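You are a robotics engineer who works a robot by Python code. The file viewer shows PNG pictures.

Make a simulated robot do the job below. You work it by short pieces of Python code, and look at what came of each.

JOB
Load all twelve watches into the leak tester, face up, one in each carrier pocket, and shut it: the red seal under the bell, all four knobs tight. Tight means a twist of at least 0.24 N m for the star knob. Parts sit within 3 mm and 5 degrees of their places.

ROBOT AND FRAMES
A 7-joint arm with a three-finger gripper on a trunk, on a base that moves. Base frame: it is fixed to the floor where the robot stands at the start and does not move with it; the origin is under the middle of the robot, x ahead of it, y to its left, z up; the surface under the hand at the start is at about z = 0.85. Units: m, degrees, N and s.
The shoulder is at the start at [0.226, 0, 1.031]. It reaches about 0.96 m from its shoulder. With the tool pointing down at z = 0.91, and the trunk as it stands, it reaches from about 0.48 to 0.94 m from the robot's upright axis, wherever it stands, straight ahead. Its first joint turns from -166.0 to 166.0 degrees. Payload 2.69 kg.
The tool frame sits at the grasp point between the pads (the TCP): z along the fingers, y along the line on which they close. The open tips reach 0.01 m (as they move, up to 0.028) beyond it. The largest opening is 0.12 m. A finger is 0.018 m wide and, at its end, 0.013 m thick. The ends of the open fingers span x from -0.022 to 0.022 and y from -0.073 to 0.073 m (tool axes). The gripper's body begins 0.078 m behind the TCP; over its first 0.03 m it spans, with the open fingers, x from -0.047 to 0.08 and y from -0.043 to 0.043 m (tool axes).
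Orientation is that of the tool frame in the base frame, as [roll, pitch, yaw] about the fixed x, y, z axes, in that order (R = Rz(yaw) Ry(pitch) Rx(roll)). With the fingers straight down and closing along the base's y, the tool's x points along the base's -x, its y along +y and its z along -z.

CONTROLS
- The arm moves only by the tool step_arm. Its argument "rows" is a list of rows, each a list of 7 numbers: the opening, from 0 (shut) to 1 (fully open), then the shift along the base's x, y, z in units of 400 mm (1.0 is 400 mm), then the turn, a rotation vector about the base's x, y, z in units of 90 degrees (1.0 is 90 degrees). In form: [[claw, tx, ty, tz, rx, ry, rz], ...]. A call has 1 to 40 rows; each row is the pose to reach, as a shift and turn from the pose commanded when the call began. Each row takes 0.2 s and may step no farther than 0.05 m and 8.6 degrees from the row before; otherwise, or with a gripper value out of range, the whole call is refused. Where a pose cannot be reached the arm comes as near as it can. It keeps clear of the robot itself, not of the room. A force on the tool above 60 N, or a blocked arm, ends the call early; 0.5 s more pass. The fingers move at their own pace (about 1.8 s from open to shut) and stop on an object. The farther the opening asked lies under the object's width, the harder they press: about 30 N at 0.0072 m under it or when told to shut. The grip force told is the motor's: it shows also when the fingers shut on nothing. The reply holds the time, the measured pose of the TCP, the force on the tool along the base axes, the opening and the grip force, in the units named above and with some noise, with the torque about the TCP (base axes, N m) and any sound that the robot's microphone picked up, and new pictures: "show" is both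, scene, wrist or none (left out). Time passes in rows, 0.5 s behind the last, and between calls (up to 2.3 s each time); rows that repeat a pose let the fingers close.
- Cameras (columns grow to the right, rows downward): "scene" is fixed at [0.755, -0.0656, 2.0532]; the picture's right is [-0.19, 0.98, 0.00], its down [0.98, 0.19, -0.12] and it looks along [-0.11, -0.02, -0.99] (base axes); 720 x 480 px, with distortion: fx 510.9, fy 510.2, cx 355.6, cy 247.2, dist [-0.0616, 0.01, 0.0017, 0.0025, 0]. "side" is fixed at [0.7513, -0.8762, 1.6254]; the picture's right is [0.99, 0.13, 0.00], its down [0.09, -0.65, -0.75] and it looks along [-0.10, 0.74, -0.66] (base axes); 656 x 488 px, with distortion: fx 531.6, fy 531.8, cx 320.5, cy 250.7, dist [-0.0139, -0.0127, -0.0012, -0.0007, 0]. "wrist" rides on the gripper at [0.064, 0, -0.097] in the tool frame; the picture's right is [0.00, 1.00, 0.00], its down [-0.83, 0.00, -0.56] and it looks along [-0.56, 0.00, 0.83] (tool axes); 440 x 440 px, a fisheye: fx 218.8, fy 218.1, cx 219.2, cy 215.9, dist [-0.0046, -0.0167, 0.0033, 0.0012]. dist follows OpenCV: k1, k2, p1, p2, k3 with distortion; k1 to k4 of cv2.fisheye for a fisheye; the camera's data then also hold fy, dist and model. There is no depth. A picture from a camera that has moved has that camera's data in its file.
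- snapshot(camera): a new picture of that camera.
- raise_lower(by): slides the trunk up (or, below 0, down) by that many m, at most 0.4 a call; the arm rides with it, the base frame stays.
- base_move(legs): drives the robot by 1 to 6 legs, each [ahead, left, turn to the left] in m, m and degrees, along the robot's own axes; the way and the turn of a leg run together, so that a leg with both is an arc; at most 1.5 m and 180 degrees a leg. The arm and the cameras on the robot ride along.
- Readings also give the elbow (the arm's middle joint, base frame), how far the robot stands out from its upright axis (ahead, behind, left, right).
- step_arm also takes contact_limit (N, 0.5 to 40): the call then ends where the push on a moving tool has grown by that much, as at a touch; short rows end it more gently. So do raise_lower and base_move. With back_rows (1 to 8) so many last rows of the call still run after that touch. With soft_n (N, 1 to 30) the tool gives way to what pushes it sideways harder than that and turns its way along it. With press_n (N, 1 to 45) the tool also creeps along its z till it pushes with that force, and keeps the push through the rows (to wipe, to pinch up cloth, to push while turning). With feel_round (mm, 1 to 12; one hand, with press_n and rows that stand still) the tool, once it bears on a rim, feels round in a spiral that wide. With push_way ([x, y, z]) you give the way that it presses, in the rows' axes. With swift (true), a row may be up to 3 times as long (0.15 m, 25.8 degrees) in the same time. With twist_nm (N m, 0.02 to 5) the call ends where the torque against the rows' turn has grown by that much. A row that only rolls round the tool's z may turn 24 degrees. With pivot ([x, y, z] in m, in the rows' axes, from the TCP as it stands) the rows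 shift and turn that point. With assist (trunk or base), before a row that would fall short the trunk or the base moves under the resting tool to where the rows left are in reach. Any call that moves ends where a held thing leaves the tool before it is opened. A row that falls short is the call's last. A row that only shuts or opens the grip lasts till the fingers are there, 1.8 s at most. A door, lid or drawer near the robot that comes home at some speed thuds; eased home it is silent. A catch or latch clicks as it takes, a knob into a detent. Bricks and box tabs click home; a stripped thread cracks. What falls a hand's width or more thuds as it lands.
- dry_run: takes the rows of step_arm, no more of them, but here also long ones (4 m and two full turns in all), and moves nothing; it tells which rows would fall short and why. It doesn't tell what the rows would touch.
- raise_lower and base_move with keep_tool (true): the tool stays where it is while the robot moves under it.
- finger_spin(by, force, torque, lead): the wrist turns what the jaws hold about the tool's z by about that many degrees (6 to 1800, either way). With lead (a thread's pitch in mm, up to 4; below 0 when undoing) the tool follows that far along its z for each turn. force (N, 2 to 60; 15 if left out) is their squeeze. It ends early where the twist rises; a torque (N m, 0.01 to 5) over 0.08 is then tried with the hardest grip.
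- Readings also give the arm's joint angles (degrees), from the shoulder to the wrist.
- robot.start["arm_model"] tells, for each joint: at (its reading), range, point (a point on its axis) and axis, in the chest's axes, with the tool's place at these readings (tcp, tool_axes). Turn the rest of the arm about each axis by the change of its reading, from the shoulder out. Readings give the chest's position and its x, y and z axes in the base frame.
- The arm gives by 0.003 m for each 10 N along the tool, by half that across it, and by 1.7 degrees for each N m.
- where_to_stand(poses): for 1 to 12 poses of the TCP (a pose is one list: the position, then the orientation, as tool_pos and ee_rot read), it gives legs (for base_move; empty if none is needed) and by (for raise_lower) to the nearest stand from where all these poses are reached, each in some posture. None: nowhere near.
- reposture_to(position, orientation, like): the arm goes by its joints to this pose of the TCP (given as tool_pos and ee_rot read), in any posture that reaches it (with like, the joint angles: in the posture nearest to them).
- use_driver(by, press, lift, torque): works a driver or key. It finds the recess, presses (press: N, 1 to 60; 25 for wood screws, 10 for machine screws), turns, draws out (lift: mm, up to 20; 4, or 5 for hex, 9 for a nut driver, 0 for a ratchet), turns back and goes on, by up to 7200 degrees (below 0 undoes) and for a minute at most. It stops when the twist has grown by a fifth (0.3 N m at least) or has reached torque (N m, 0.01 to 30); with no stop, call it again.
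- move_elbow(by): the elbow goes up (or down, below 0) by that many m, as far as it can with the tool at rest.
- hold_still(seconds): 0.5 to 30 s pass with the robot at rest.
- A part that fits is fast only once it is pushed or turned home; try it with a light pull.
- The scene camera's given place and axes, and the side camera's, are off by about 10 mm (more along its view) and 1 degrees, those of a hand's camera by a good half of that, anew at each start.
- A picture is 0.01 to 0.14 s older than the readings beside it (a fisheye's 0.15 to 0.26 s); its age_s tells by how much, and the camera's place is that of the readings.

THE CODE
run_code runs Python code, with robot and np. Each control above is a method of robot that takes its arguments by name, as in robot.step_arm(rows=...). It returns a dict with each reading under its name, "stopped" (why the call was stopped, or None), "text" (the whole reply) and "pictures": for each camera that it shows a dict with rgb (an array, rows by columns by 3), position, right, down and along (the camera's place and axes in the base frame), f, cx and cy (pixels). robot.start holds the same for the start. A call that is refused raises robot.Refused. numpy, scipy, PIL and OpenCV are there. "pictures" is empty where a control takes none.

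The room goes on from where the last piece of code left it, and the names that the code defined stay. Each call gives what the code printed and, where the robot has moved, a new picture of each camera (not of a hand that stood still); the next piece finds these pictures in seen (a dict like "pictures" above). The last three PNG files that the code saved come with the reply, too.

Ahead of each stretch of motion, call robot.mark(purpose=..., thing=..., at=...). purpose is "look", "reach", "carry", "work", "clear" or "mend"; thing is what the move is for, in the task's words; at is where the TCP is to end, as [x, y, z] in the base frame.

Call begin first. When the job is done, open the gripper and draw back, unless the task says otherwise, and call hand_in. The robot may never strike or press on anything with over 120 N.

Request:
begin()

```text
The code runs in /workdir/runs/start0.
clock: 0.0
tool_pos: [0.5578, 0.2755, 1.0011]
ee_rot: [180.0, 0.0, -180.0]
force: [0.1, -1.2, -0.5]
torque: [-0.01, -0.01, -0.02]
finger_gap: 0.12
grasp_force: 0.1
joint angles: [20.7, 114.0, -75.1, 108.8, 117.6, -95.2, 92.6]
elbow: [0.543, -0.0836, 1.187]
trunk travel left (down, up): [-0.608, 0.005]
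robot x, y, heading: [-0.0013, -0.0004, 0.1]
stands out: [0.629, 0.306, 0.357, 0.306]
chest position: [0.1256, 0.0003, 1.0316]
chest axes: [[1.0, 0.0, 0.0], [0.0, 1.0, 0.0], [0.0, 0.0, 1.0]]
at 0 s; pictures: scene, wrist, side
```

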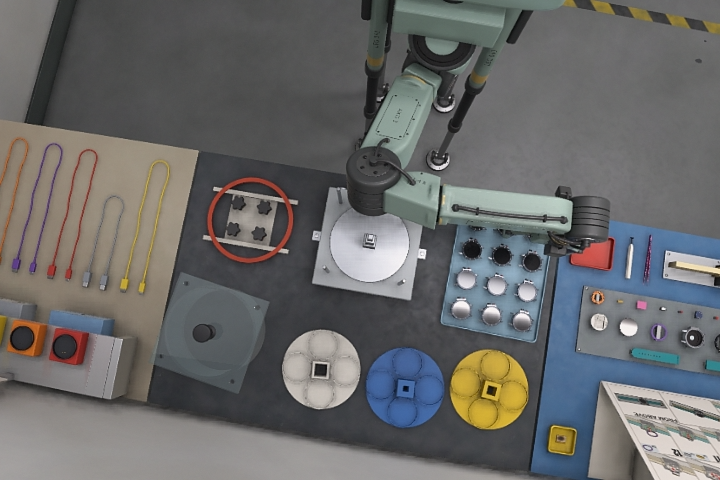

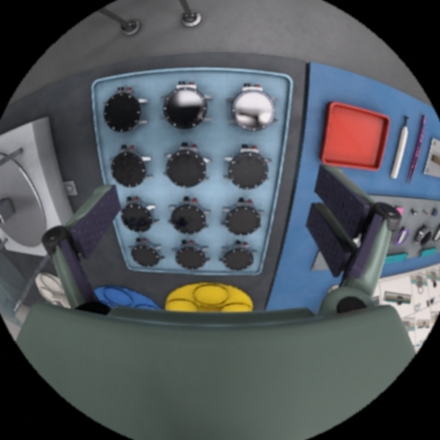

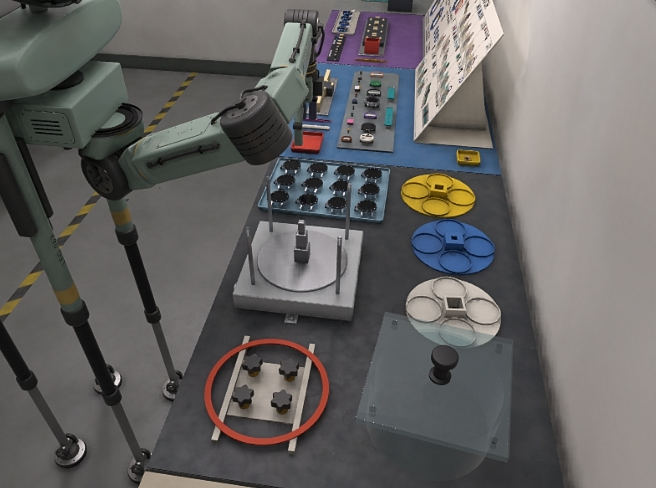

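```python
from PIL import Image
import cv2, os
print(robot.start.keys())
print(robot.start['arm_model'])
for k,v in robot.start['pictures'].items():
    print(k,{a:b for a,b in v.items() if a!='rgb'})
P0=robot.start['pictures']
def crop(img,x0,y0,x1,y1,s,name):
    im=Image.fromarray(np.asarray(img).astype(np.uint8)).crop((x0,y0,x1,y1)).resize((int((x1-x0)*s),int((y1-y0)*s)),Image.BICUBIC)
    im.save(name)
crop(P0['scene']['rgb'],140,150,440,420,4,'a.png')
crop(P0['side']['rgb'],190,140,530,488,3.5,'b.png')
crop(P0['wrist']['rgb'],0,0,440,440,2.5,'c.png')
print(os.getcwd())
```

```text
dict_keys(['stopped', 'text', 'clock', 'tool_pos', 'ee_rot', 'force', 'torque', 'finger_gap', 'grasp_force', 'joint angles', 'elbow', 'trunk travel left (down, up)', 'robot x, y, heading', 'stands out', 'chest position', 'chest axes', 'pictures', 'arm_model'])
{'at': [20.72, 114.0, -75.13, 108.83, 117.57, -95.21, 92.56], 'range': [[-164.0, 164.0], [-66.0, 124.0], [-147.0, 147.0], [2.0, 147.0], [-164.0, 164.0], [-115.0, 115.0], [-172.0, 172.0]], 'point': [[0.1, 0.0, 0.1], [0.1, 0.0, 0.0], [0.1923, -0.0349, 0.0439], [0.4162, -0.0831, 0.1547], [0.4424, 0.0314, 0.1814], [0.4315, 0.2749, 0.2036], [0.4314, 0.2749, 0.1336]], 'axis': [[0.0, 0.0, -1.0], [-0.3537, -0.9354, 0.0], [0.8545, -0.3231, 0.4067], [-0.4585, -0.101, 0.883], [-0.0447, 0.9949, 0.0906], [0.999, 0.0449, -0.0003], [-0.0003, -0.0002, -1.0]], 'slides': [False, False, False, False, False, False, False], 'tcp': [0.4314, 0.2749, -0.0318], 'tool_axes': [[-1.0, -0.0002, 0.0003], [-0.0002, 1.0, -0.0002], [-0.0003, -0.0002, -1.0]]}
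scene {'position': array([ 0.755 , -0.0656,  2.0532]), 'right': array([-0.1867,  0.9824,  0.    ]), 'down': array([ 0.9759,  0.1855, -0.1152]), 'along': array([-0.1132, -0.0215, -0.9933]), 'f': 510.9, 'cx': 355.6, 'cy': 247.2, 'fy': 510.2, 'dist': array([-0.0616,  0.01  ,  0.0017,  0.0025,  0.    ]), 'model': 'radial', 'age_s': 0.131}
wrist {'position': array([0.4932, 0.2744, 1.0954]), 'right': array([-5.6e-03,  1.0e+00,  7.0e-04]), 'down': array([0.8316, 0.0042, 0.5554]), 'along': array([ 0.5554,  0.0038, -0.8316]), 'f': 218.8, 'cx': 219.2, 'cy': 215.9, 'fy': 218.1, 'dist': array([-0.0046, -0.0167,  0.0033,  0.0012]), 'model': 'fisheye', 'age_s': 0.226}
side {'position': array([ 0.7513, -0.8762,  1.6254]), 'right': array([0.9909, 0.1348, 0.    ]), 'down': array([ 0.089 , -0.6543, -0.751 ]), 'along': array([-0.1012,  0.7441, -0.6603]), 'f': 531.6, 'cx': 320.5, 'cy': 250.7, 'fy': 531.8, 'dist': array([-0.0139, -0.0127, -0.0012, -0.0007,  0.    ]), 'model': 'radial', 'age_s': 0.116}
/workdir/runs/start0
at 0 s; pictures: a.png, b.png, c.png
```

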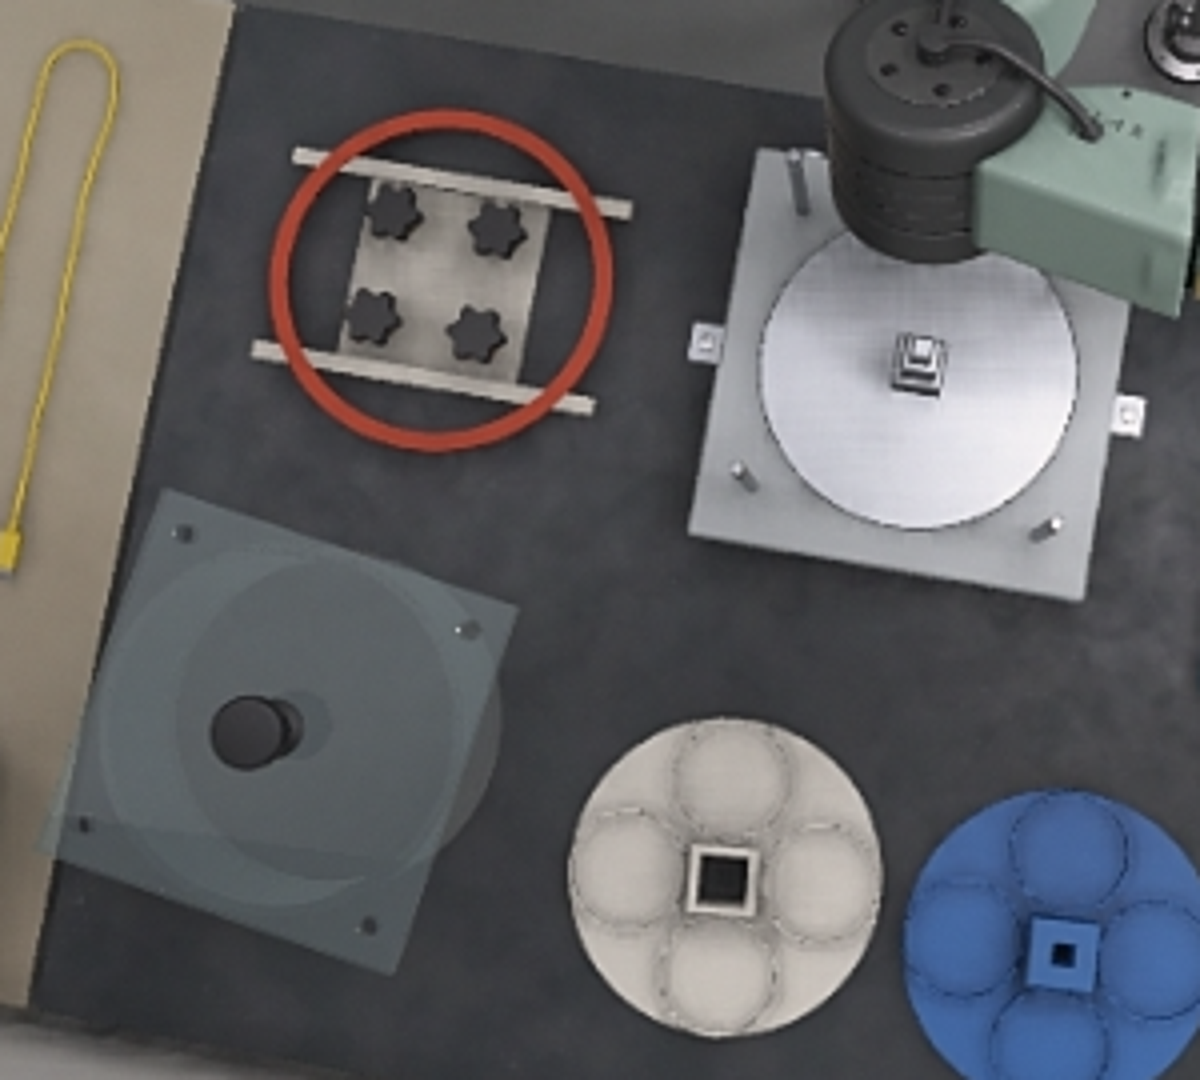

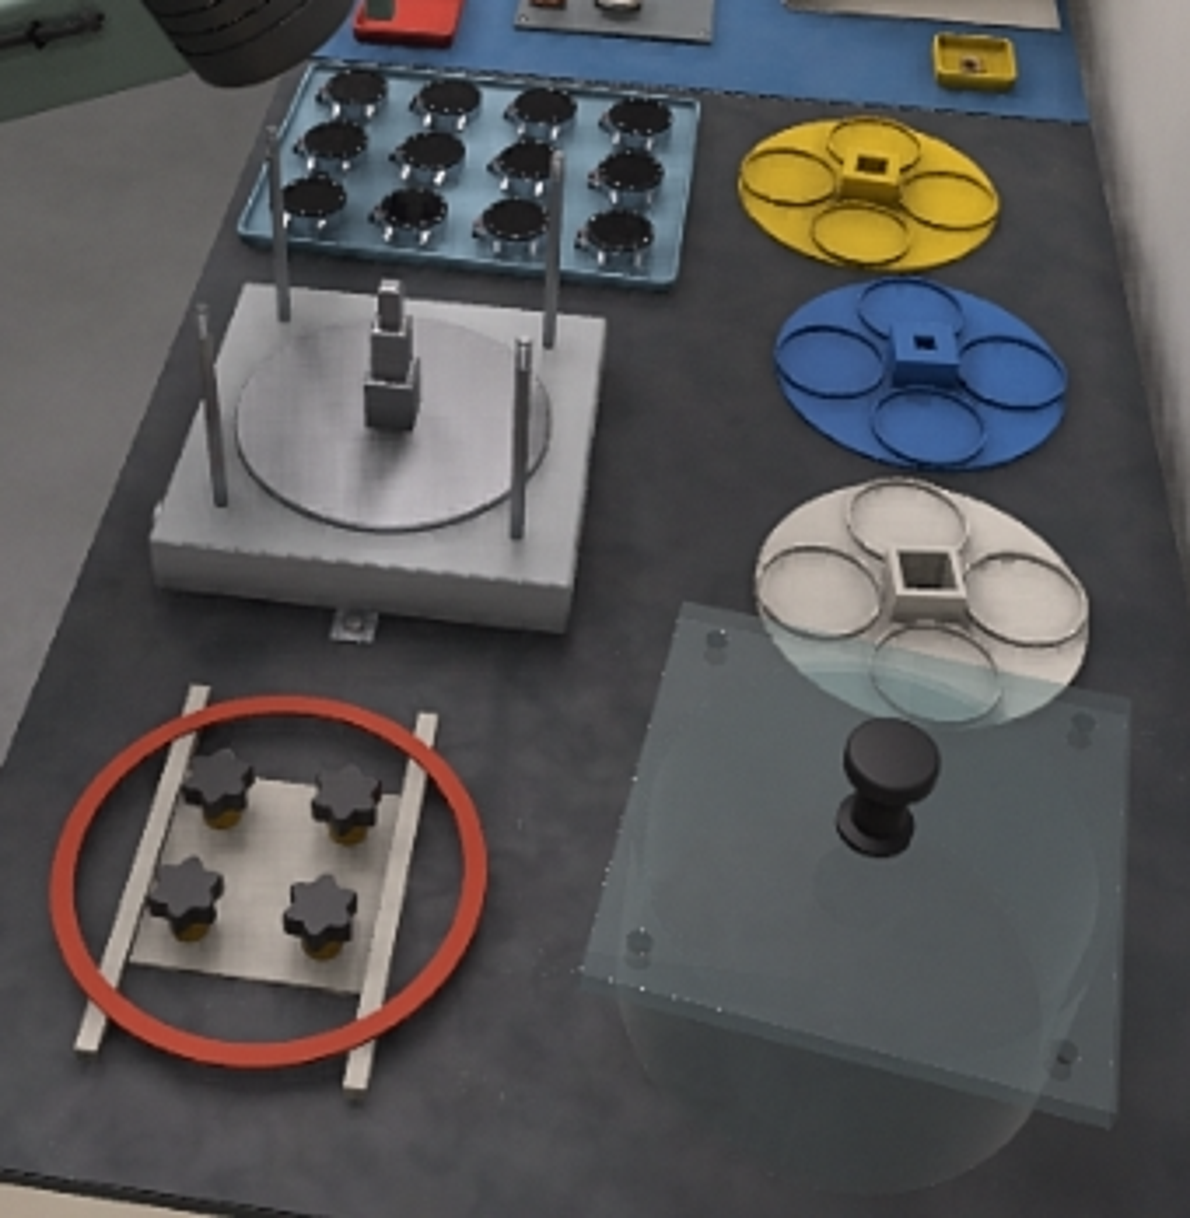

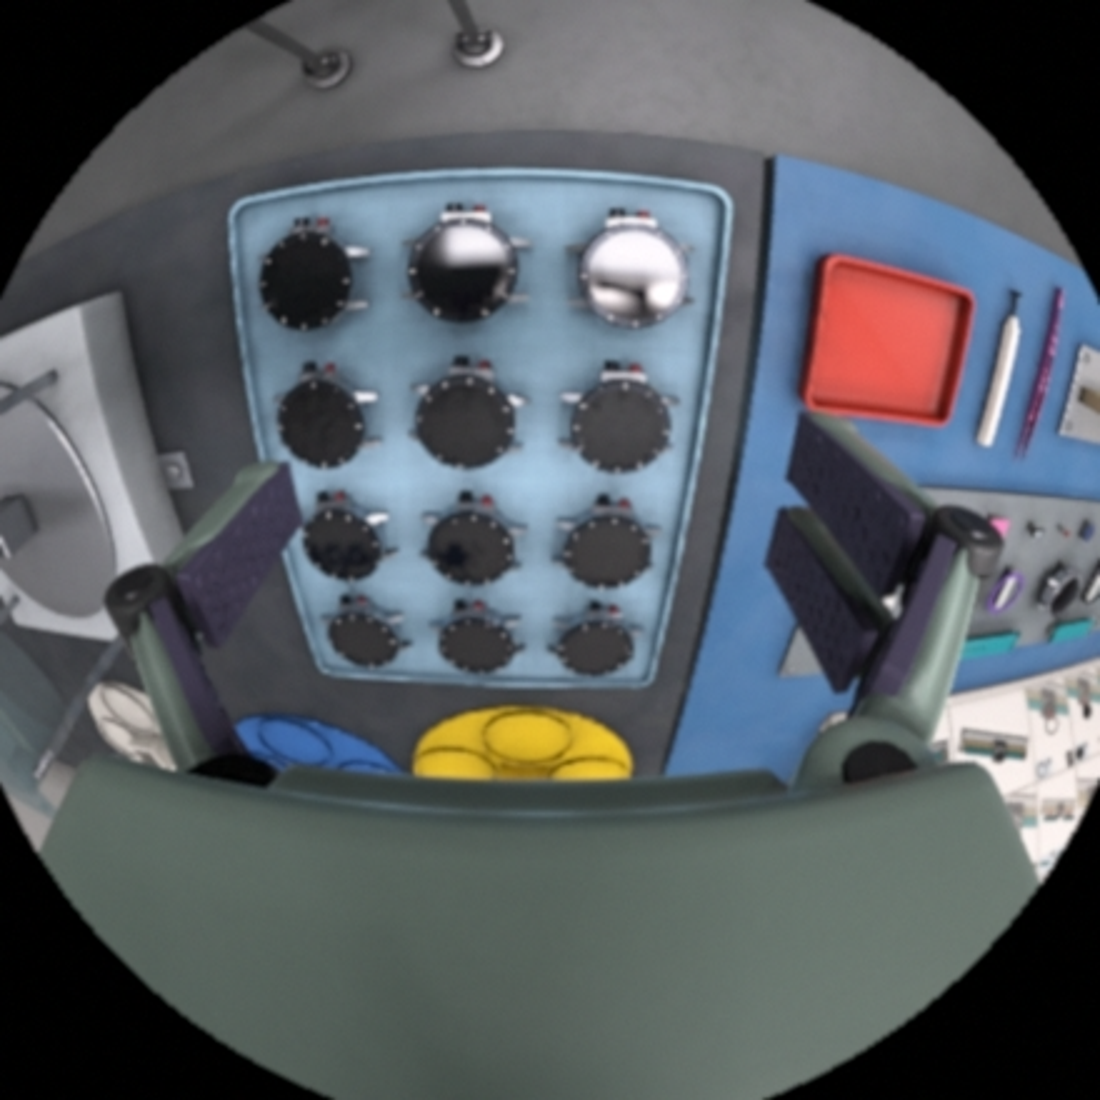

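```python
def avg(cam,n=8):
    ims=[];last=None
    for i in range(n):
        r=robot.snapshot(camera=cam)
        p=r['pictures'][cam]; ims.append(p['rgb'].astype(np.float32)); last=p
    d=dict(last); d['rgb']=np.mean(ims,0); d['r']=r
    return d
r=robot.snapshot(camera='scene'); print(r.keys()); print(r['text'])
S0=avg('scene');D0=avg('side');W0=avg('wrist')
print({a:b for a,b in W0.items() if a not in('rgb','r')})
print(W0['r']['text'])
def crop(img,x0,y0,x1,y1,s,name,gamma=1.0,grid=0,pts=None):
    a=np.asarray(img).astype(np.float32)
    a=255*(np.clip(a,0,255)/255)**gamma
    M=np.array([[s,0,(0.5-x0)*s-0.5],[0,s,(0.5-y0)*s-0.5]],float)
    o=cv2.warpAffine(a,M,(int((x1-x0)*s),int((y1-y0)*s)),flags=cv2.INTER_CUBIC)
    o=np.clip(o,0,255).astype(np.uint8).copy()
    if grid:
        for x in range(int(np.ceil(x0/grid))*grid,int(x1),grid):
            X=int((x+0.5-x0)*s); cv2.line(o,(X,0),(X,8),(255,255,0),1); cv2.putText(o,str(x),(X+2,20),0,0.4,(255,255,0),1)
        for y in range(int(np.ceil(y0/grid))*grid,int(y1),grid):
            Y=int((y+0.5-y0)*s); cv2.line(o,(0,Y),(8,Y),(255,255,0),1); cv2.putText(o,str(y),(10,Y+4),0,0.4,(255,255,0),1)
    if pts is not None:
        for p in np.asarray(pts).reshape(-1,2):
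            X=(p[0]+0.5-x0)*s-0.5;Y=(p[1]+0.5-y0)*s-0.5
            if -10<X<o.shape[1]+10 and -10<Y<o.shape[0]+10:
                cv2.circle(o,(int(X*16),int(Y*16)),20,(0,255,0),-1,cv2.LINE_AA,4)
    if name: Image.fromarray(o).save(name)
    return o
crop(S0['rgb'],270,170,570,440,4,'a.png',grid=20)
crop(D0['rgb'],220,150,400,330,6,'b.png',grid=20)
crop(W0['rgb'],80,60,300,280,5,'c.png',grid=20,gamma=0.8)
```

```text
dict_keys(['stopped', 'text', 'taken', 'pictures'])
taken
{'position': array([0.4932, 0.2744, 1.0954]), 'right': array([-5.6e-03,  1.0e+00,  7.0e-04]), 'down': array([0.8316, 0.0042, 0.5554]), 'along': array([ 0.5554,  0.0038, -0.8316]), 'f': 218.8, 'cx': 219.2, 'cy': 215.9, 'fy': 218.1, 'dist': array([-0.0046, -0.0167,  0.0033,  0.0012]), 'model': 'fisheye', 'age_s': 0.226}
taken
at 0 s; pictures: a.png, b.png, c.png
```

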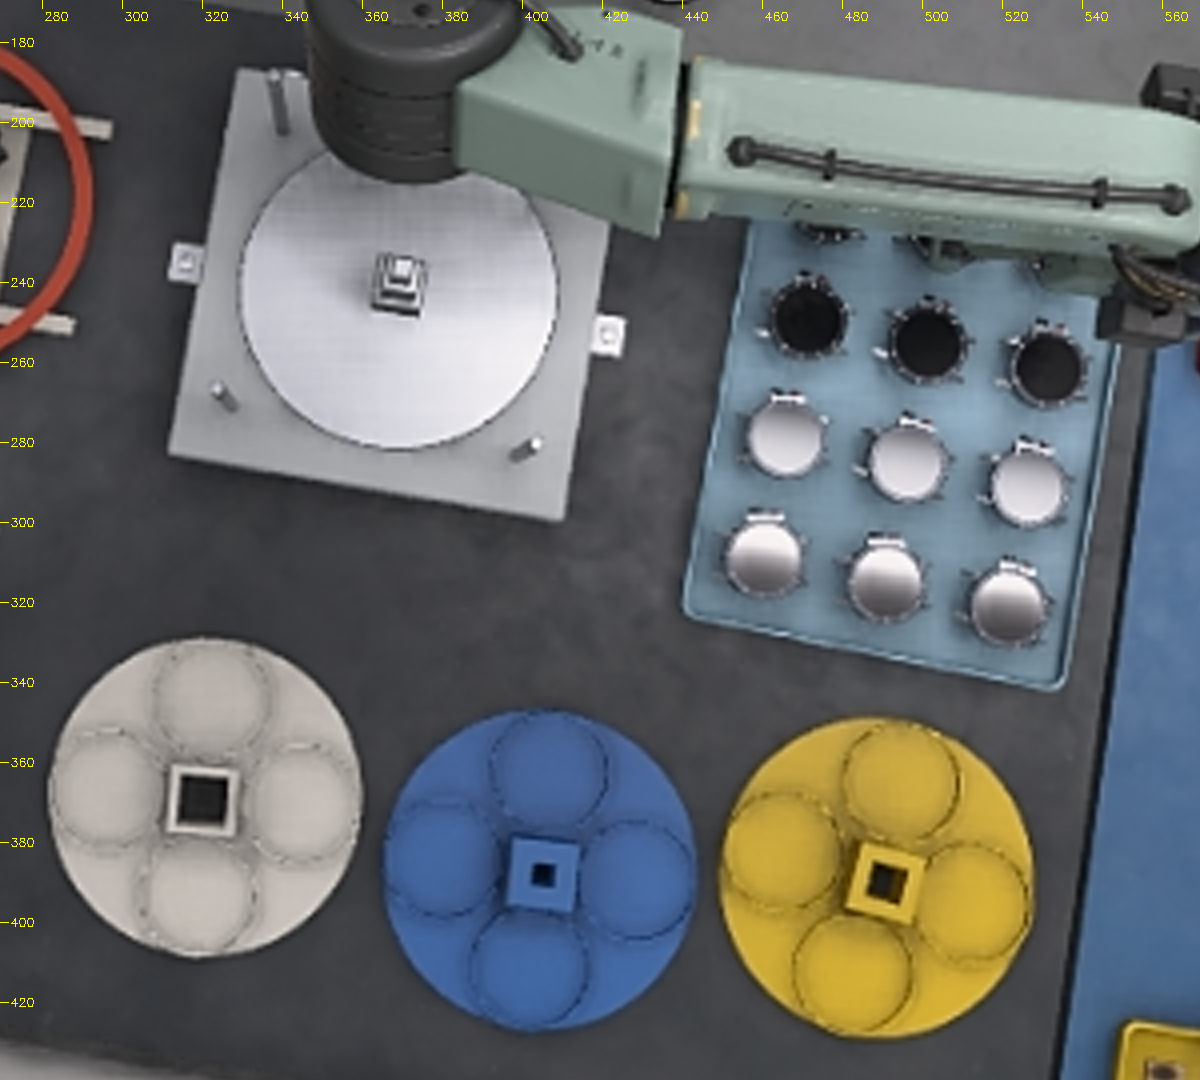

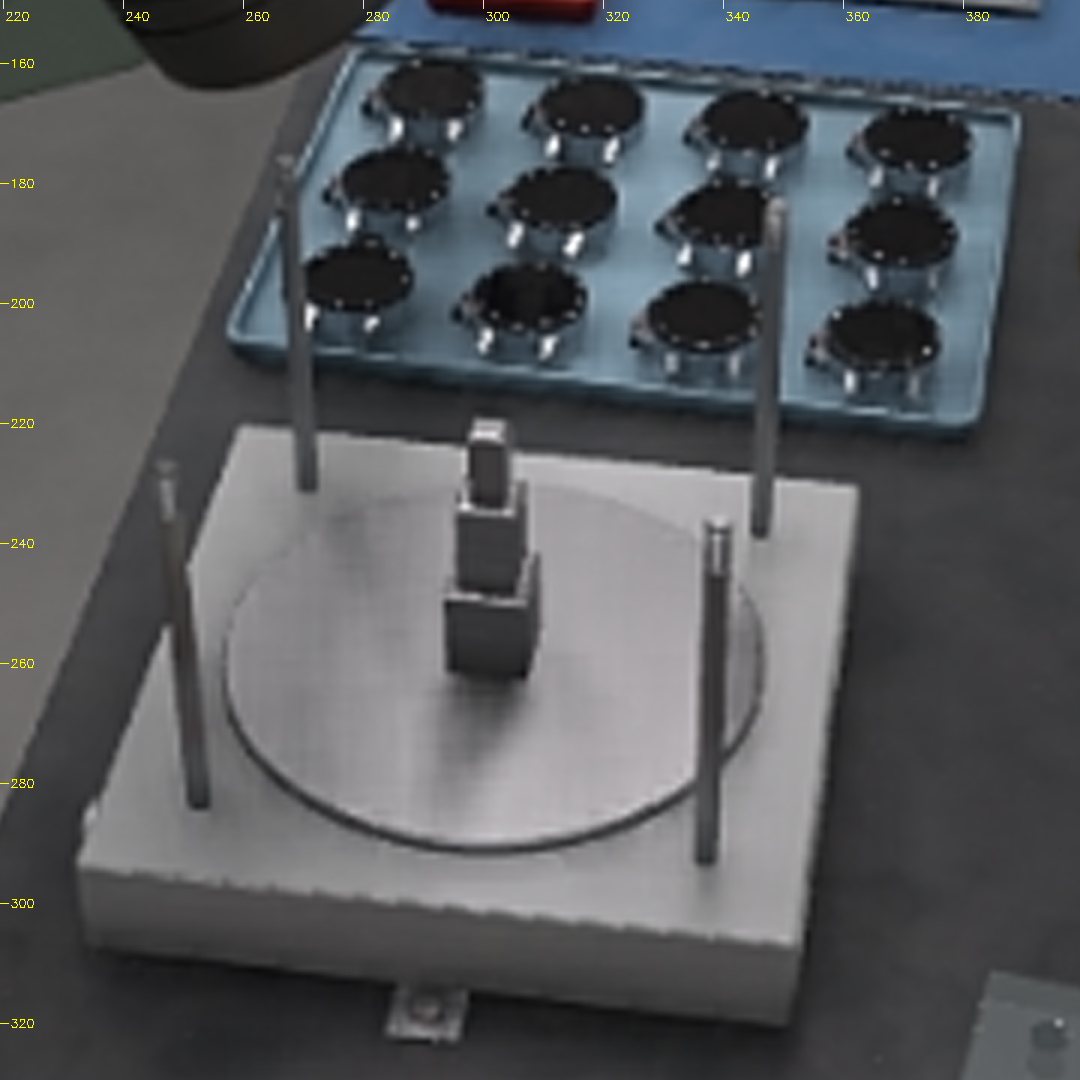

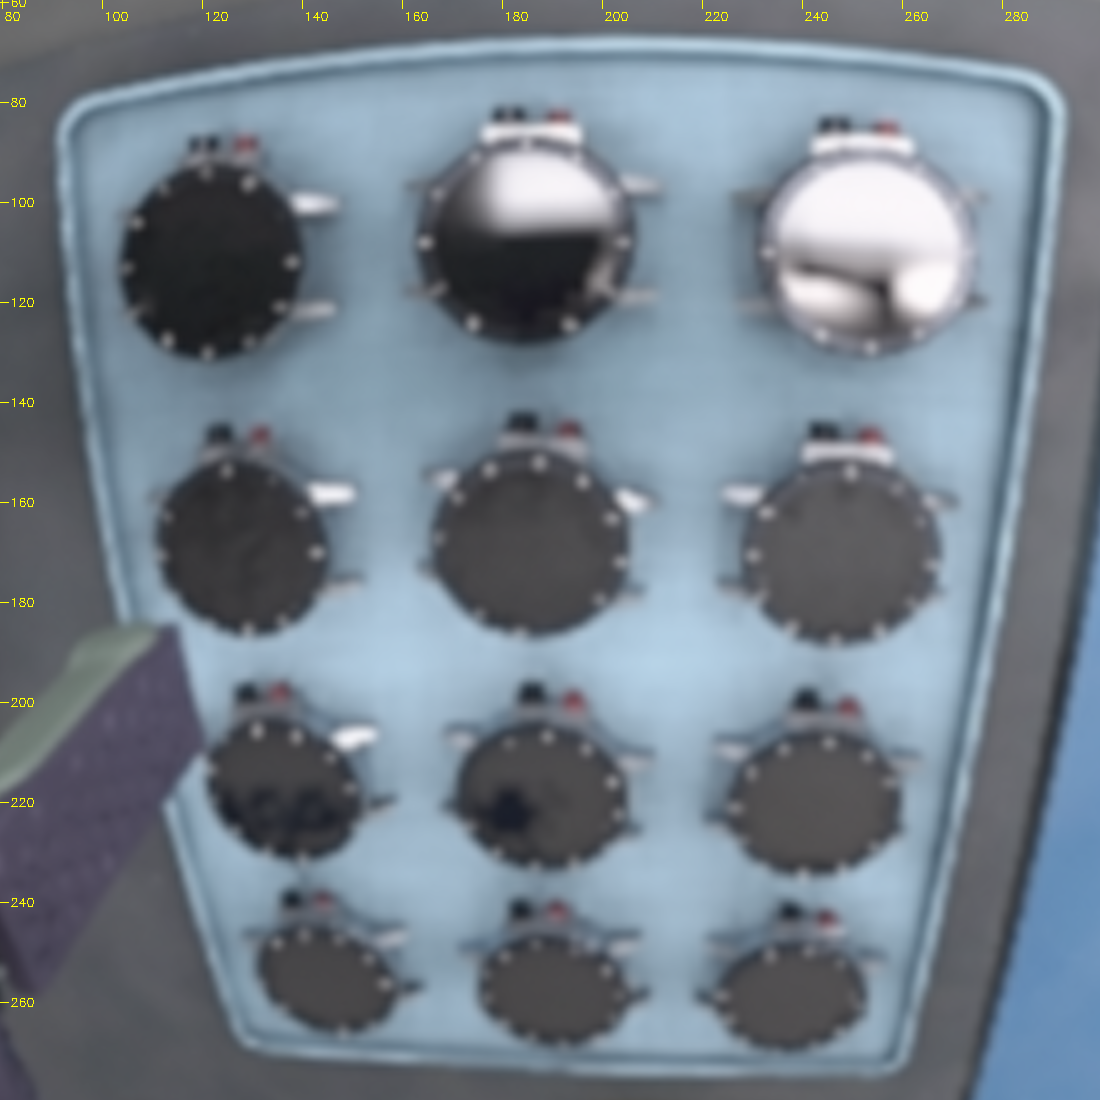

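```python
from scipy.spatial.transform import Rotation as Rot
from scipy.optimize import least_squares
np.set_printoptions(precision=4,suppress=True,linewidth=150)
a=robot.snapshot(camera='scene')['pictures']['scene']['rgb'];b=robot.snapshot(camera='scene')['pictures']['scene']['rgb']
print(np.abs(a.astype(int)-b).mean())
def camR(c):
    R=np.array([c['right'],c['down'],c['along']]).T
    u,s,vt=np.linalg.svd(R); return u@vt
def K(c): return np.array([[c['f'],0,c['cx']],[0,c['fy'],c['cy']],[0,0,1.]])
def proj(c,X):
    X=np.asarray(X,float); sh=X.shape[:-1]
    Y=(X.reshape(-1,3)-c['position'])@camR(c)
    d=c['dist']
    if c['model']=='fisheye':
        r=np.hypot(Y[:,0],Y[:,1]); th=np.arctan2(r,Y[:,2]); td=th*(1+d[0]*th**2+d[1]*th**4+d[2]*th**6+d[3]*th**8)
        x=Y[:,0]/np.maximum(r,1e-12)*td; y=Y[:,1]/np.maximum(r,1e-12)*td
    else:
        a=Y[:,0]/Y[:,2];b=Y[:,1]/Y[:,2];r2=a*a+b*b;k=1+d[0]*r2+d[1]*r2**2+d[4]*r2**3
        x=a*k+2*d[2]*a*b+d[3]*(r2+2*a*a); y=b*k+d[2]*(r2+2*b*b)+2*d[3]*a*b
    return np.stack([c['f']*x+c['cx'],c['fy']*y+c['cy']],-1).reshape(sh+(2,))
def ray(c,uv):
    uv=np.asarray(uv,float); sh=uv.shape[:-1]; uv=uv.reshape(-1,2)
    x=(uv[:,0]-c['cx'])/c['f'];y=(uv[:,1]-c['cy'])/c['fy'];d=c['dist']
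    if c['model']=='fisheye':
        td=np.hypot(x,y);th=td.copy()
        for i in range(30): th=td/(1+d[0]*th**2+d[1]*th**4+d[2]*th**6+d[3]*th**8)
        v=np.stack([np.sin(th)*x/np.maximum(td,1e-12),np.sin(th)*y/np.maximum(td,1e-12),np.cos(th)],-1)
    else:
        a=x.copy();b=y.copy()
        for i in range(30):
            r2=a*a+b*b;k=1+d[0]*r2+d[1]*r2**2+d[4]*r2**3
            a,b=(x-2*d[2]*a*b-d[3]*(r2+2*a*a))/k,(y-d[2]*(r2+2*b*b)-2*d[3]*a*b)/k
        v=np.stack([a,b,np.ones_like(a)],-1);v/=np.linalg.norm(v,axis=1,keepdims=True)
    return (v@camR(c).T).reshape(sh+(3,))
def onz(c,uv,z):
    v=ray(c,uv);t=(z-c['position'][2])/v[...,2]; return c['position']+v*t[...,None]
def tri(obs):
    A=np.zeros((3,3));b=np.zeros(3)
    for c,uv in obs:
        v=ray(c,uv);M=np.eye(3)-np.outer(v,v);A+=M;b+=M@c['position']
    X=np.linalg.solve(A,b)
    return X,[np.round(proj(c,X)-np.array(uv),1) for c,uv in obs]
crop(S0['rgb'],145,165,325,405,5,'a.png',grid=20,gamma=0.7)
crop(D0['rgb'],395,165,515,355,6,'b.png',grid=20)
crop(D0['rgb'],195,325,345,465,7,'c.png',grid=20,gamma=0.8)
```

```text
0.801832561728395
at 0 s; pictures: a.png, b.png, c.png
```

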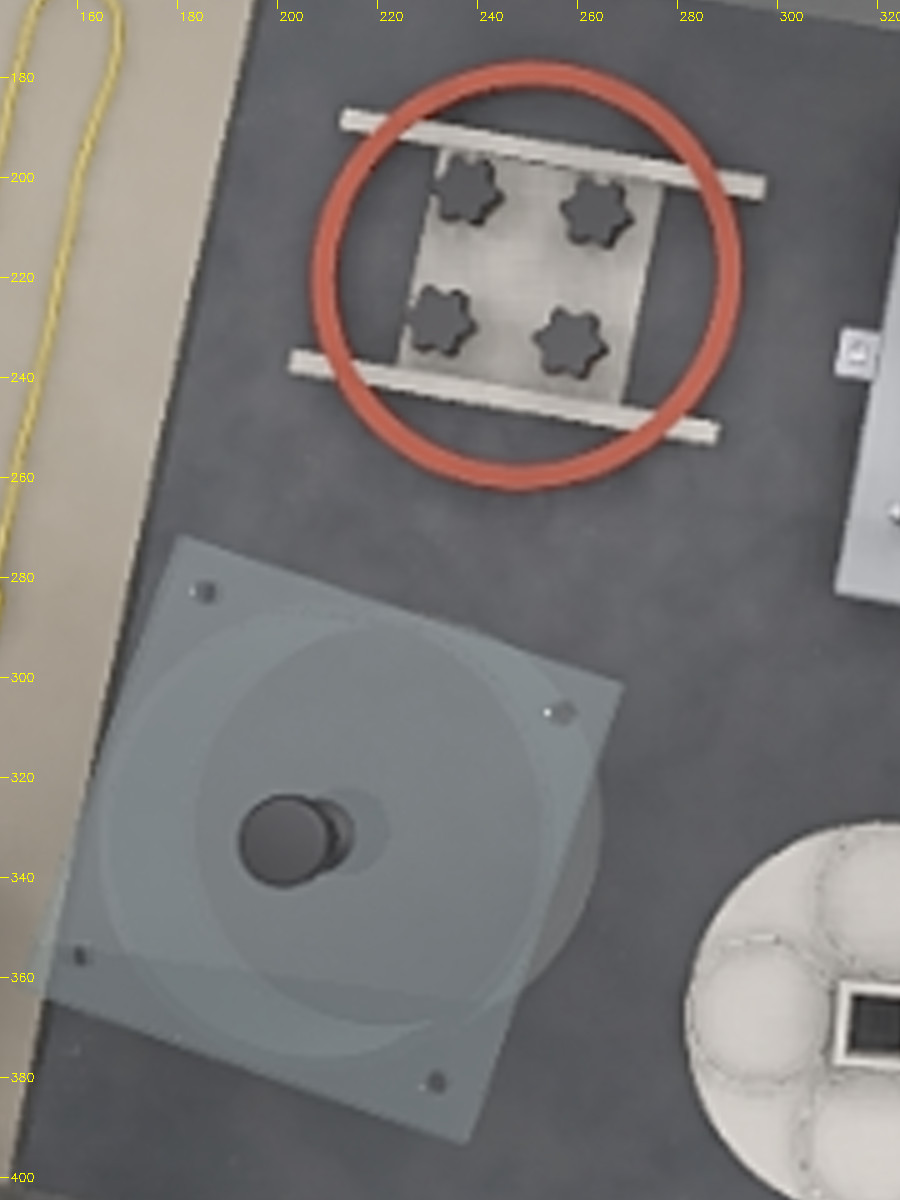

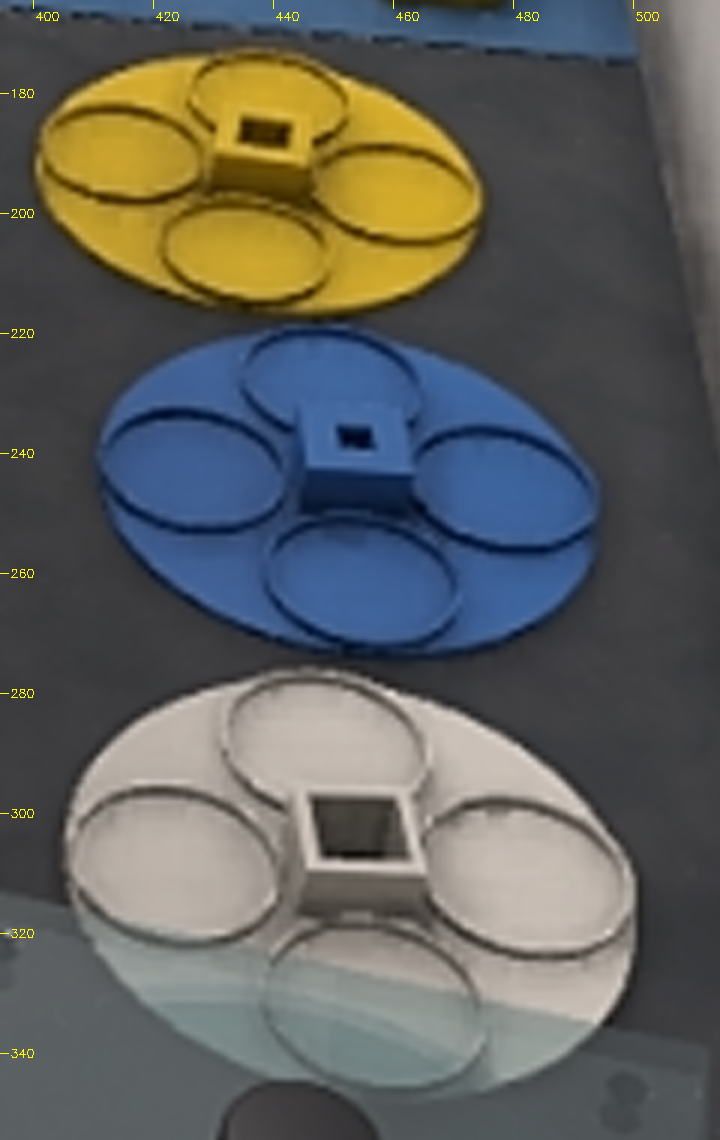

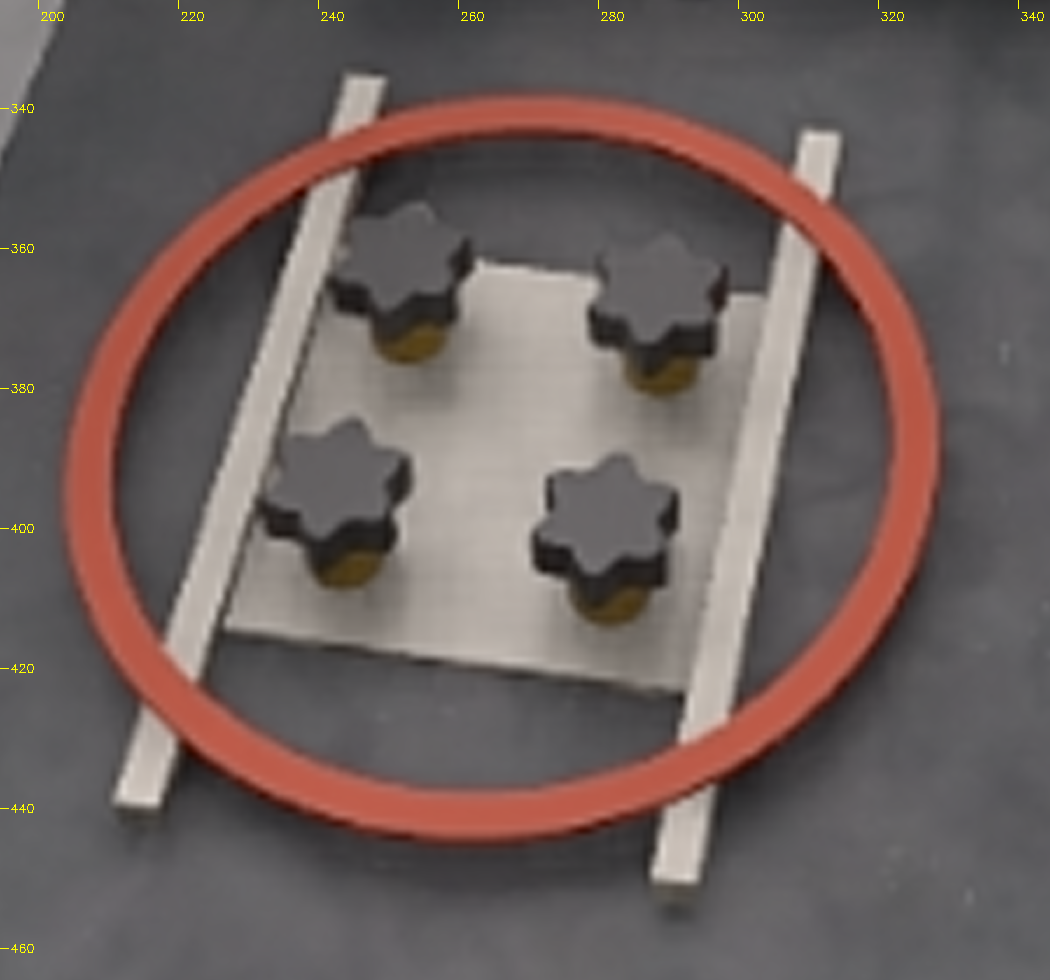

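```python
def cv(x0,y0,s): return lambda X,Y: np.array([x0+(X+0.5)/s-0.5,y0+(Y+0.5)/s-0.5])
s1=cv(270,170,4); d1=cv(220,150,6); w1=cv(80,60,5); s2=cv(145,165,5); d2=cv(395,165,6); d3=cv(195,325,7); d4=cv(190,140,3.5)
OBS={} # name-> list of (view, uv)
def add(n,v,uv): OBS.setdefault(n,[]).append((v,np.array(uv,float)))
for n,a,b in [('c--',(237,69),(78,862)),('c+-',(168,453),(802,942)),('c++',(564,520),(858,487)),
 ('st--',(275,75),(167,465)),('st+-',(217,389),(718,523)),('st++',(537,444),(777,203)),
 ('sb--',(283,131),(198,803)),('sb+-',(232,406),(706,858)),('sb++',(516,457),(760,532)),('post',(401,267),(489,428)),('tab-',(185,262),(426,1006))]:
    add(n,'S',s1(*a));add(n,'D',d1(*b))
ws={(1,0):(808,318),(1,1):(928,342),(1,2):(1047,368),(2,0):(786,438),(2,1):(908,462),(2,2):(1028,487),(3,0):(765,559),(3,1):(886,584),(3,2):(1009,607)}
wd=[[(358,275),(529,296),(703,315),(883,334)],[(396,178),(563,197),(728,213),(902,230)],[(432,89),(591,106),(753,121),(917,138)]]
ww=[[(211,260),(526,240),(865,250)],[(243,547),(531,541),(841,552)],[(285,788),(541,796),(816,803)],[(326,979),(553,988),(792,994)]]
for i in range(4):
    for j in range(3):
        n=f'w{i}{j}'
        if (i,j) in ws: add(n,'S',s1(*ws[i,j]))
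        add(n,'D',d1(*wd[j][i])); add(n,'W',w1(*ww[i][j]))
for n,a,b in [('hubW',(203,801),(358,828)),('hubB',(543,875),(355,436)),('hubY',(886,883),(264,132))]:
    add(n,'S',s1(*a));add(n,'D',d2(*b))
for n,a,b in [('k--',(463,190),(335,477)),('k-+',(595,212),(400,255)),('k+-',(439,320),(605,512)),('k++',(569,343),(658,288)),('r--',(341,118),(138,805)),('r-+',(765,187),(366,75)),('r+-',(291,360),(675,882)),('r++',(718,434),(822,131))]:
    add(n,'S',s2(*a));add(n,'D',d3(*b))
for n,a,b in [('bk',(284,841),(891,757)),('b--',(178,535),(582,965)),('b-+',(624,684),(682,603)),('b++',(468,1143),(1131,701)),('b+-',(18,988),(1118,1112))]:
    add(n,'S',s2(*a));add(n,'D',d4(*b))
CAM0={'S':S0,'D':D0,'W':W0}
def pert(c,p):
    d={k:v for k,v in c.items()}
    R=Rot.from_rotvec(p[3:6]).as_matrix()@camR(c)
    d['position']=c['position']+p[:3]; d['right'],d['down'],d['along']=R.T
    return d
names=list(OBS)
X0=np.array([tri([(CAM0[v],uv) for v,uv in OBS[n]])[0] for n in names])
def res(p):
    C={k:pert(CAM0[k],p[6*i:6*i+6]) for i,k in enumerate('SDW')}
    X=p[18:].reshape(-1,3);r=[]
    for n,x in zip(names,X):
        for v,uv in OBS[n]: r+=list((proj(C[v],x)-uv)/0.4)
    for i,(sp,sr) in enumerate([(0.008,0.012),(0.008,0.012),(0.004,0.007)]):
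        r+=list(p[6*i:6*i+3]/sp)+list(p[6*i+3:6*i+6]/sr)
    z=[X[names.index(n),2] for n in names if n[0]=='w']; r+=list((z-np.mean(z))/0.0005)
    for g in ('c','st','sb','k','r','hub'):
        z=np.array([X[names.index(n),2] for n in names if n.startswith(g)]); r+=list((z-z.mean())/0.0005)
    return np.array(r)
sol=least_squares(res,np.r_[np.zeros(18),X0.ravel()],loss='soft_l1')
print(sol.x[:18].reshape(3,6))
CAM={k:pert(CAM0[k],sol.x[6*i:6*i+6]) for i,k in enumerate('SDW')}
PT=dict(zip(names,sol.x[18:].reshape(-1,3)))
for n,x in zip(names,X0): print(n,PT[n],x,[np.round(proj(CAM[v],PT[n])-uv,1) for v,uv in OBS[n]])
```

```text
[[ 0.0003 -0.006   0.0067 -0.0087 -0.0045 -0.0173]
 [ 0.002   0.0036 -0.0129  0.0038 -0.01    0.0062]
 [-0.0006  0.0004  0.0004  0.0033 -0.0013 -0.    ]]
c-- [ 0.4945 -0.1914  0.88  ] [ 0.4875 -0.1804  0.8761] [array([ 0.2, -0.1]), array([0.1, 0.2])]
c+- [ 0.7254 -0.1909  0.88  ] [ 0.7203 -0.1759  0.8681] [array([0.1, 0.4]), array([-0.3,  0.1])]
c++ [0.7242 0.0394 0.8797] [0.7181 0.0562 0.8692] [array([-0.3,  0.1]), array([-0.1, -0.7])]
st-- [ 0.526  -0.1574  1.0193] [ 0.5205 -0.1463  1.0187] [array([-0. ,  0.3]), array([-0.2, -0. ])]
st+- [ 0.6914 -0.1585  1.0192] [ 0.6871 -0.1442  1.0132] [array([-0.1, -0.2]), array([ 0.2, -0.2])]
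st++ [0.6917 0.0074 1.0195] [0.6867 0.0208 1.0176] [array([ 0.1, -0.1]), array([0.1, 0.2])]
sb-- [ 0.5261 -0.1587  0.8796] [ 0.519  -0.1466  0.8743] [array([-0. , -0.4]), array([ 0.3, -0. ])]
sb+- [ 0.6918 -0.1591  0.8798] [ 0.6862 -0.1446  0.87  ] [array([0.1, 0.2]), array([-0.1,  0.2])]
sb++ [0.6923 0.0068 0.8796] [0.686  0.0223 0.8714] [array([-0.1, -0.2]), array([ 0.2, -0.1])]
post [ 0.6088 -0.0762  0.9805] [ 0.6031 -0.0635  0.9777] [array([-0. ,  0.1]), array([-0.1, -0. ])]
tab- [ 0.6088 -0.2051  0.8465] [ 0.6021 -0.1916  0.8364] [array([ 0. , -0.1]), array([0.1, 0. ])]
w00 [0.5114 0.1675 0.8591] [0.5091 0.1692 0.8663] [array([-0.1,  0.1]), array([0., 0.])]
w01 [0.5138 0.2397 0.8591] [0.5116 0.2394 0.8675] [array([0.1, 0. ]), array([-0., -0.])]
w02 [0.5157 0.3111 0.859 ] [0.5141 0.3081 0.8691] [array([-0.,  0.]), array([0., 0.])]
w10 [0.5824 0.1654 0.859 ] [0.5769 0.1712 0.8663] [array([-0. ,  0.4]), array([ 0. , -0.2]), array([-0.1, -0.1])]
w11 [0.5841 0.2375 0.8589] [0.5788 0.2416 0.8672] [array([-0. ,  0.2]), array([-0.5, -0.2]), array([-0.,  0.])]
w12 [0.5867 0.3095 0.8589] [0.5812 0.3119 0.8675] [array([ 0.1, -0.1]), array([ 0. , -0.1]), array([-0.1,  0. ])]
w20 [0.6537 0.1631 0.8589] [0.6476 0.1694 0.865 ] [array([ 0.1, -0. ]), array([ 0.1, -0.1]), array([-0.1, -0. ])]
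w21 [0.6557 0.2353 0.8592] [0.6492 0.2401 0.8666] [array([-0.1, -0. ]), array([0.2, 0.1]), array([ 0.1, -0.1])]
w22 [0.6581 0.3079 0.859 ] [0.6518 0.3112 0.8661] [array([ 0.2, -0.1]), array([0., 0.]), array([-0.1,  0. ])]
w30 [0.726  0.1606 0.8592] [0.7193 0.1674 0.8644] [array([-0.2,  0. ]), array([0.1, 0. ]), array([ 0.2, -0.1])]
w31 [0.7279 0.233  0.859 ] [0.7212 0.2386 0.8648] [array([ 0. , -0.2]), array([-0.1,  0.4]), array([0.1, 0.3])]
w32 [0.7295 0.3058 0.859 ] [0.7227 0.3101 0.8645] [array([-0.1, -0. ]), array([-0., -0.]), array([0., 0.])]
hubW [ 0.9174 -0.1376  0.8661] [ 0.9163 -0.1188  0.847 ] [array([-0.1, -0.1]), array([ 0.1, -0.2])]
hubB [0.9253 0.0618 0.8663] [0.9224 0.0816 0.852 ] [array([ 0.1, -0. ]), array([0. , 0.1])]
hubY [0.8969 0.256  0.8663] [0.892  0.2761 0.8555] [array([ 0.1, -0. ]), array([0. , 0.2])]
k-- [ 0.5668 -0.4006  0.8743] [ 0.5602 -0.3898  0.8625] [array([ 0.2, -0.1]), array([0.1, 0.1])]
k-+ [ 0.5667 -0.3366  0.8742] [ 0.56   -0.3249  0.8634] [array([-0. , -0.2]), array([0.1, 0. ])]
k+- [ 0.6301 -0.4001  0.8742] [ 0.6242 -0.3881  0.8587] [array([-0.1, -0.1]), array([ 0.1, -0.1])]
k++ [ 0.6305 -0.3368  0.8742] [ 0.6245 -0.3241  0.8607] [array([-0. , -0.1]), array([ 0.1, -0. ])]
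r-- [ 0.5383 -0.4739  0.8496] [ 0.5309 -0.4646  0.8361] [array([0.2, 0.2]), array([-0.1,  0.1])]
r-+ [ 0.5376 -0.263   0.8495] [ 0.5301 -0.251   0.8403] [array([-0.1,  0.1]), array([-0. , -0.1])]
r+- [ 0.6592 -0.4741  0.8495] [ 0.6536 -0.4631  0.8298] [array([0. , 0.1]), array([-0.1,  0. ])]
r++ [ 0.6592 -0.2634  0.8494] [ 0.6532 -0.2493  0.8355] [array([-0.1, -0.1]), array([ 0.1, -0.1])]
bk [ 0.8675 -0.3844  1.0073] [ 0.8681 -0.3693  0.9901] [array([ 0. , -0.2]), array([0.1, 0. ])]
b-- [ 0.7519 -0.4699  0.9637] [ 0.7495 -0.4575  0.9452] [array([-0. ,  0.1]), array([-0.1, -0. ])]
b-+ [ 0.7813 -0.2663  0.9568] [ 0.7785 -0.251   0.9437] [array([ 0. , -0.1]), array([0., 0.])]
b++ [ 0.9853 -0.2963  0.9572] [ 0.9877 -0.2792  0.9371] [array([-0.1,  0.5]), array([-0.3, -0. ])]
b+- [ 0.955  -0.5008  0.9606] [ 0.9598 -0.4876  0.9337] [array([-0.,  0.]), array([-0., -0.])]
at 0 s; pictures: none, as the robot has not moved
```

```python
from scipy.ndimage import map_coordinates, gaussian_filter
def rect(c,cx,cy,z,half,n=600,name=None,gamma=1.0,ticks=0.01):
    # top-down rectified view on plane z ; image right=+y, down=+x
    t=(np.arange(n)+0.5)/n*2*half-half
    Y,X=np.meshgrid(cy+t,cx+t)
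    uv=proj(c,np.stack([X,Y,np.full_like(X,z)],-1)).astype(np.float32)
    o=cv2.remap(np.asarray(c['rgb'],np.float32),uv[...,0],uv[...,1],cv2.INTER_CUBIC)
    o=(255*(np.clip(o,0,255)/255)**gamma).astype(np.uint8).copy()
    if ticks:
        for k in range(-int(half/ticks),int(half/ticks)+1):
            p=int((k*ticks+half)/(2*half)*n)
            L=12 if k%5==0 else 6
            cv2.line(o,(p,0),(p,L),(255,255,0),1);cv2.line(o,(0,p),(L,p),(255,255,0),1)
    if name: Image.fromarray(o).save(name)
    return o
def radial(c,cx,cy,z,rs,angs):
    A,R=np.meshgrid(np.radians(angs),rs,indexing='ij')
    uv=proj(c,np.stack([cx+R*np.cos(A),cy+R*np.sin(A),np.full_like(R,z)],-1))
    return np.stack([map_coordinates(np.asarray(c['rgb'],np.float32)[...,k],[uv[...,1],uv[...,0]],order=3,mode='nearest') for k in range(3)],-1)
def fitcirc(c,cx,cy,z,r,win,w,angs=np.arange(0,360,3),it=3,mode='grad',verbose=True):
    # w: colour weights; edge where d/dr of w.rgb is max ('grad') or w.rgb is max ('peak')
    angs=np.asarray(angs,float)
    for k in range(it):
        rs=np.linspace(r-win,r+win,81)
        p=radial(c,cx,cy,z,rs,angs)@np.array(w,float)
        g=np.gradient(p,axis=1) if mode=='grad' else p
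        i=g.argmax(1);ok=(i>0)&(i<80)
        px=cx+rs[i]*np.cos(np.radians(angs));py=cy+rs[i]*np.sin(np.radians(angs))
        s=least_squares(lambda q:(np.hypot(px[ok]-q[0],py[ok]-q[1])-q[2])*1000,[cx,cy,r],loss='cauchy',f_scale=0.4)
        cx,cy,r=s.x
    if verbose: print('  c=(%.4f,%.4f) r=%.4f z=%.4f n=%d mad=%.2fmm'%(cx,cy,r,z,ok.sum(),np.median(np.abs(s.fun))))
    return np.array([cx,cy,r])
for k in 'SD':
    c=CAM[k];print(k)
    print('ring out');fitcirc(c,0.598,-0.368,0.853,0.103,0.006,[-1,0.3,0.3] if k=='S' else [-1,0,0])
    print('ring in');fitcirc(c,0.598,-0.368,0.853,0.092,0.006,[1,-0.3,-0.3] if k=='S' else [1,0,0])
    print('boss');fitcirc(c,0.609,-0.076,0.883,0.092,0.005,[-1,-1,-1],mode='peak')
    print('white');fitcirc(c,0.920,-0.137,0.843,0.092,0.008,[-1,-1,-1])
    print('blue');fitcirc(c,0.928,0.063,0.843,0.092,0.008,[0,0,-1])
    print('yellow');fitcirc(c,0.899,0.26,0.843,0.092,0.008,[-1,-1,0])
o=[np.hstack([rect(CAM[k],*PT[h],0.04,400) for h in('hubW','hubY','hubB')]) for k in 'SD']
Image.fromarray(np.vstack(o)).save('a.png')
crop(D0['rgb'],280,210,325,270,16,'b.png',grid=10)
crop(D0['rgb'],285,170,385,225,12,'c.png',grid=10,gamma=0.7)
```

```text
S
ring out
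  c=(0.5986,-0.3691) r=0.1040 z=0.8530 n=120 mad=0.15mm
ring in
  c=(0.5986,-0.3691) r=0.0934 z=0.8530 n=120 mad=0.15mm
boss
  c=(0.6089,-0.0762) r=0.0930 z=0.8830 n=107 mad=0.26mm
white
  c=(0.9178,-0.1380) r=0.0919 z=0.8430 n=120 mad=0.20mm
blue
  c=(0.9256,0.0616) r=0.0915 z=0.8430 n=120 mad=0.20mm
yellow
  c=(0.8971,0.2562) r=0.0916 z=0.8430 n=120 mad=0.20mm
D
ring out
  c=(0.5984,-0.3691) r=0.1038 z=0.8530 n=119 mad=0.15mm
ring in
  c=(0.5984,-0.3690) r=0.0934 z=0.8530 n=118 mad=0.15mm
boss
  c=(0.6090,-0.0778) r=0.0917 z=0.8830 n=105 mad=0.39mm
white
  c=(0.9177,-0.1371) r=0.0919 z=0.8430 n=118 mad=0.21mm
blue
  c=(0.9257,0.0626) r=0.0918 z=0.8430 n=114 mad=0.37mm
yellow
  c=(0.8973,0.2576) r=0.0921 z=0.8430 n=115 mad=0.40mm
at 0 s; pictures: a.png, b.png, c.png
```

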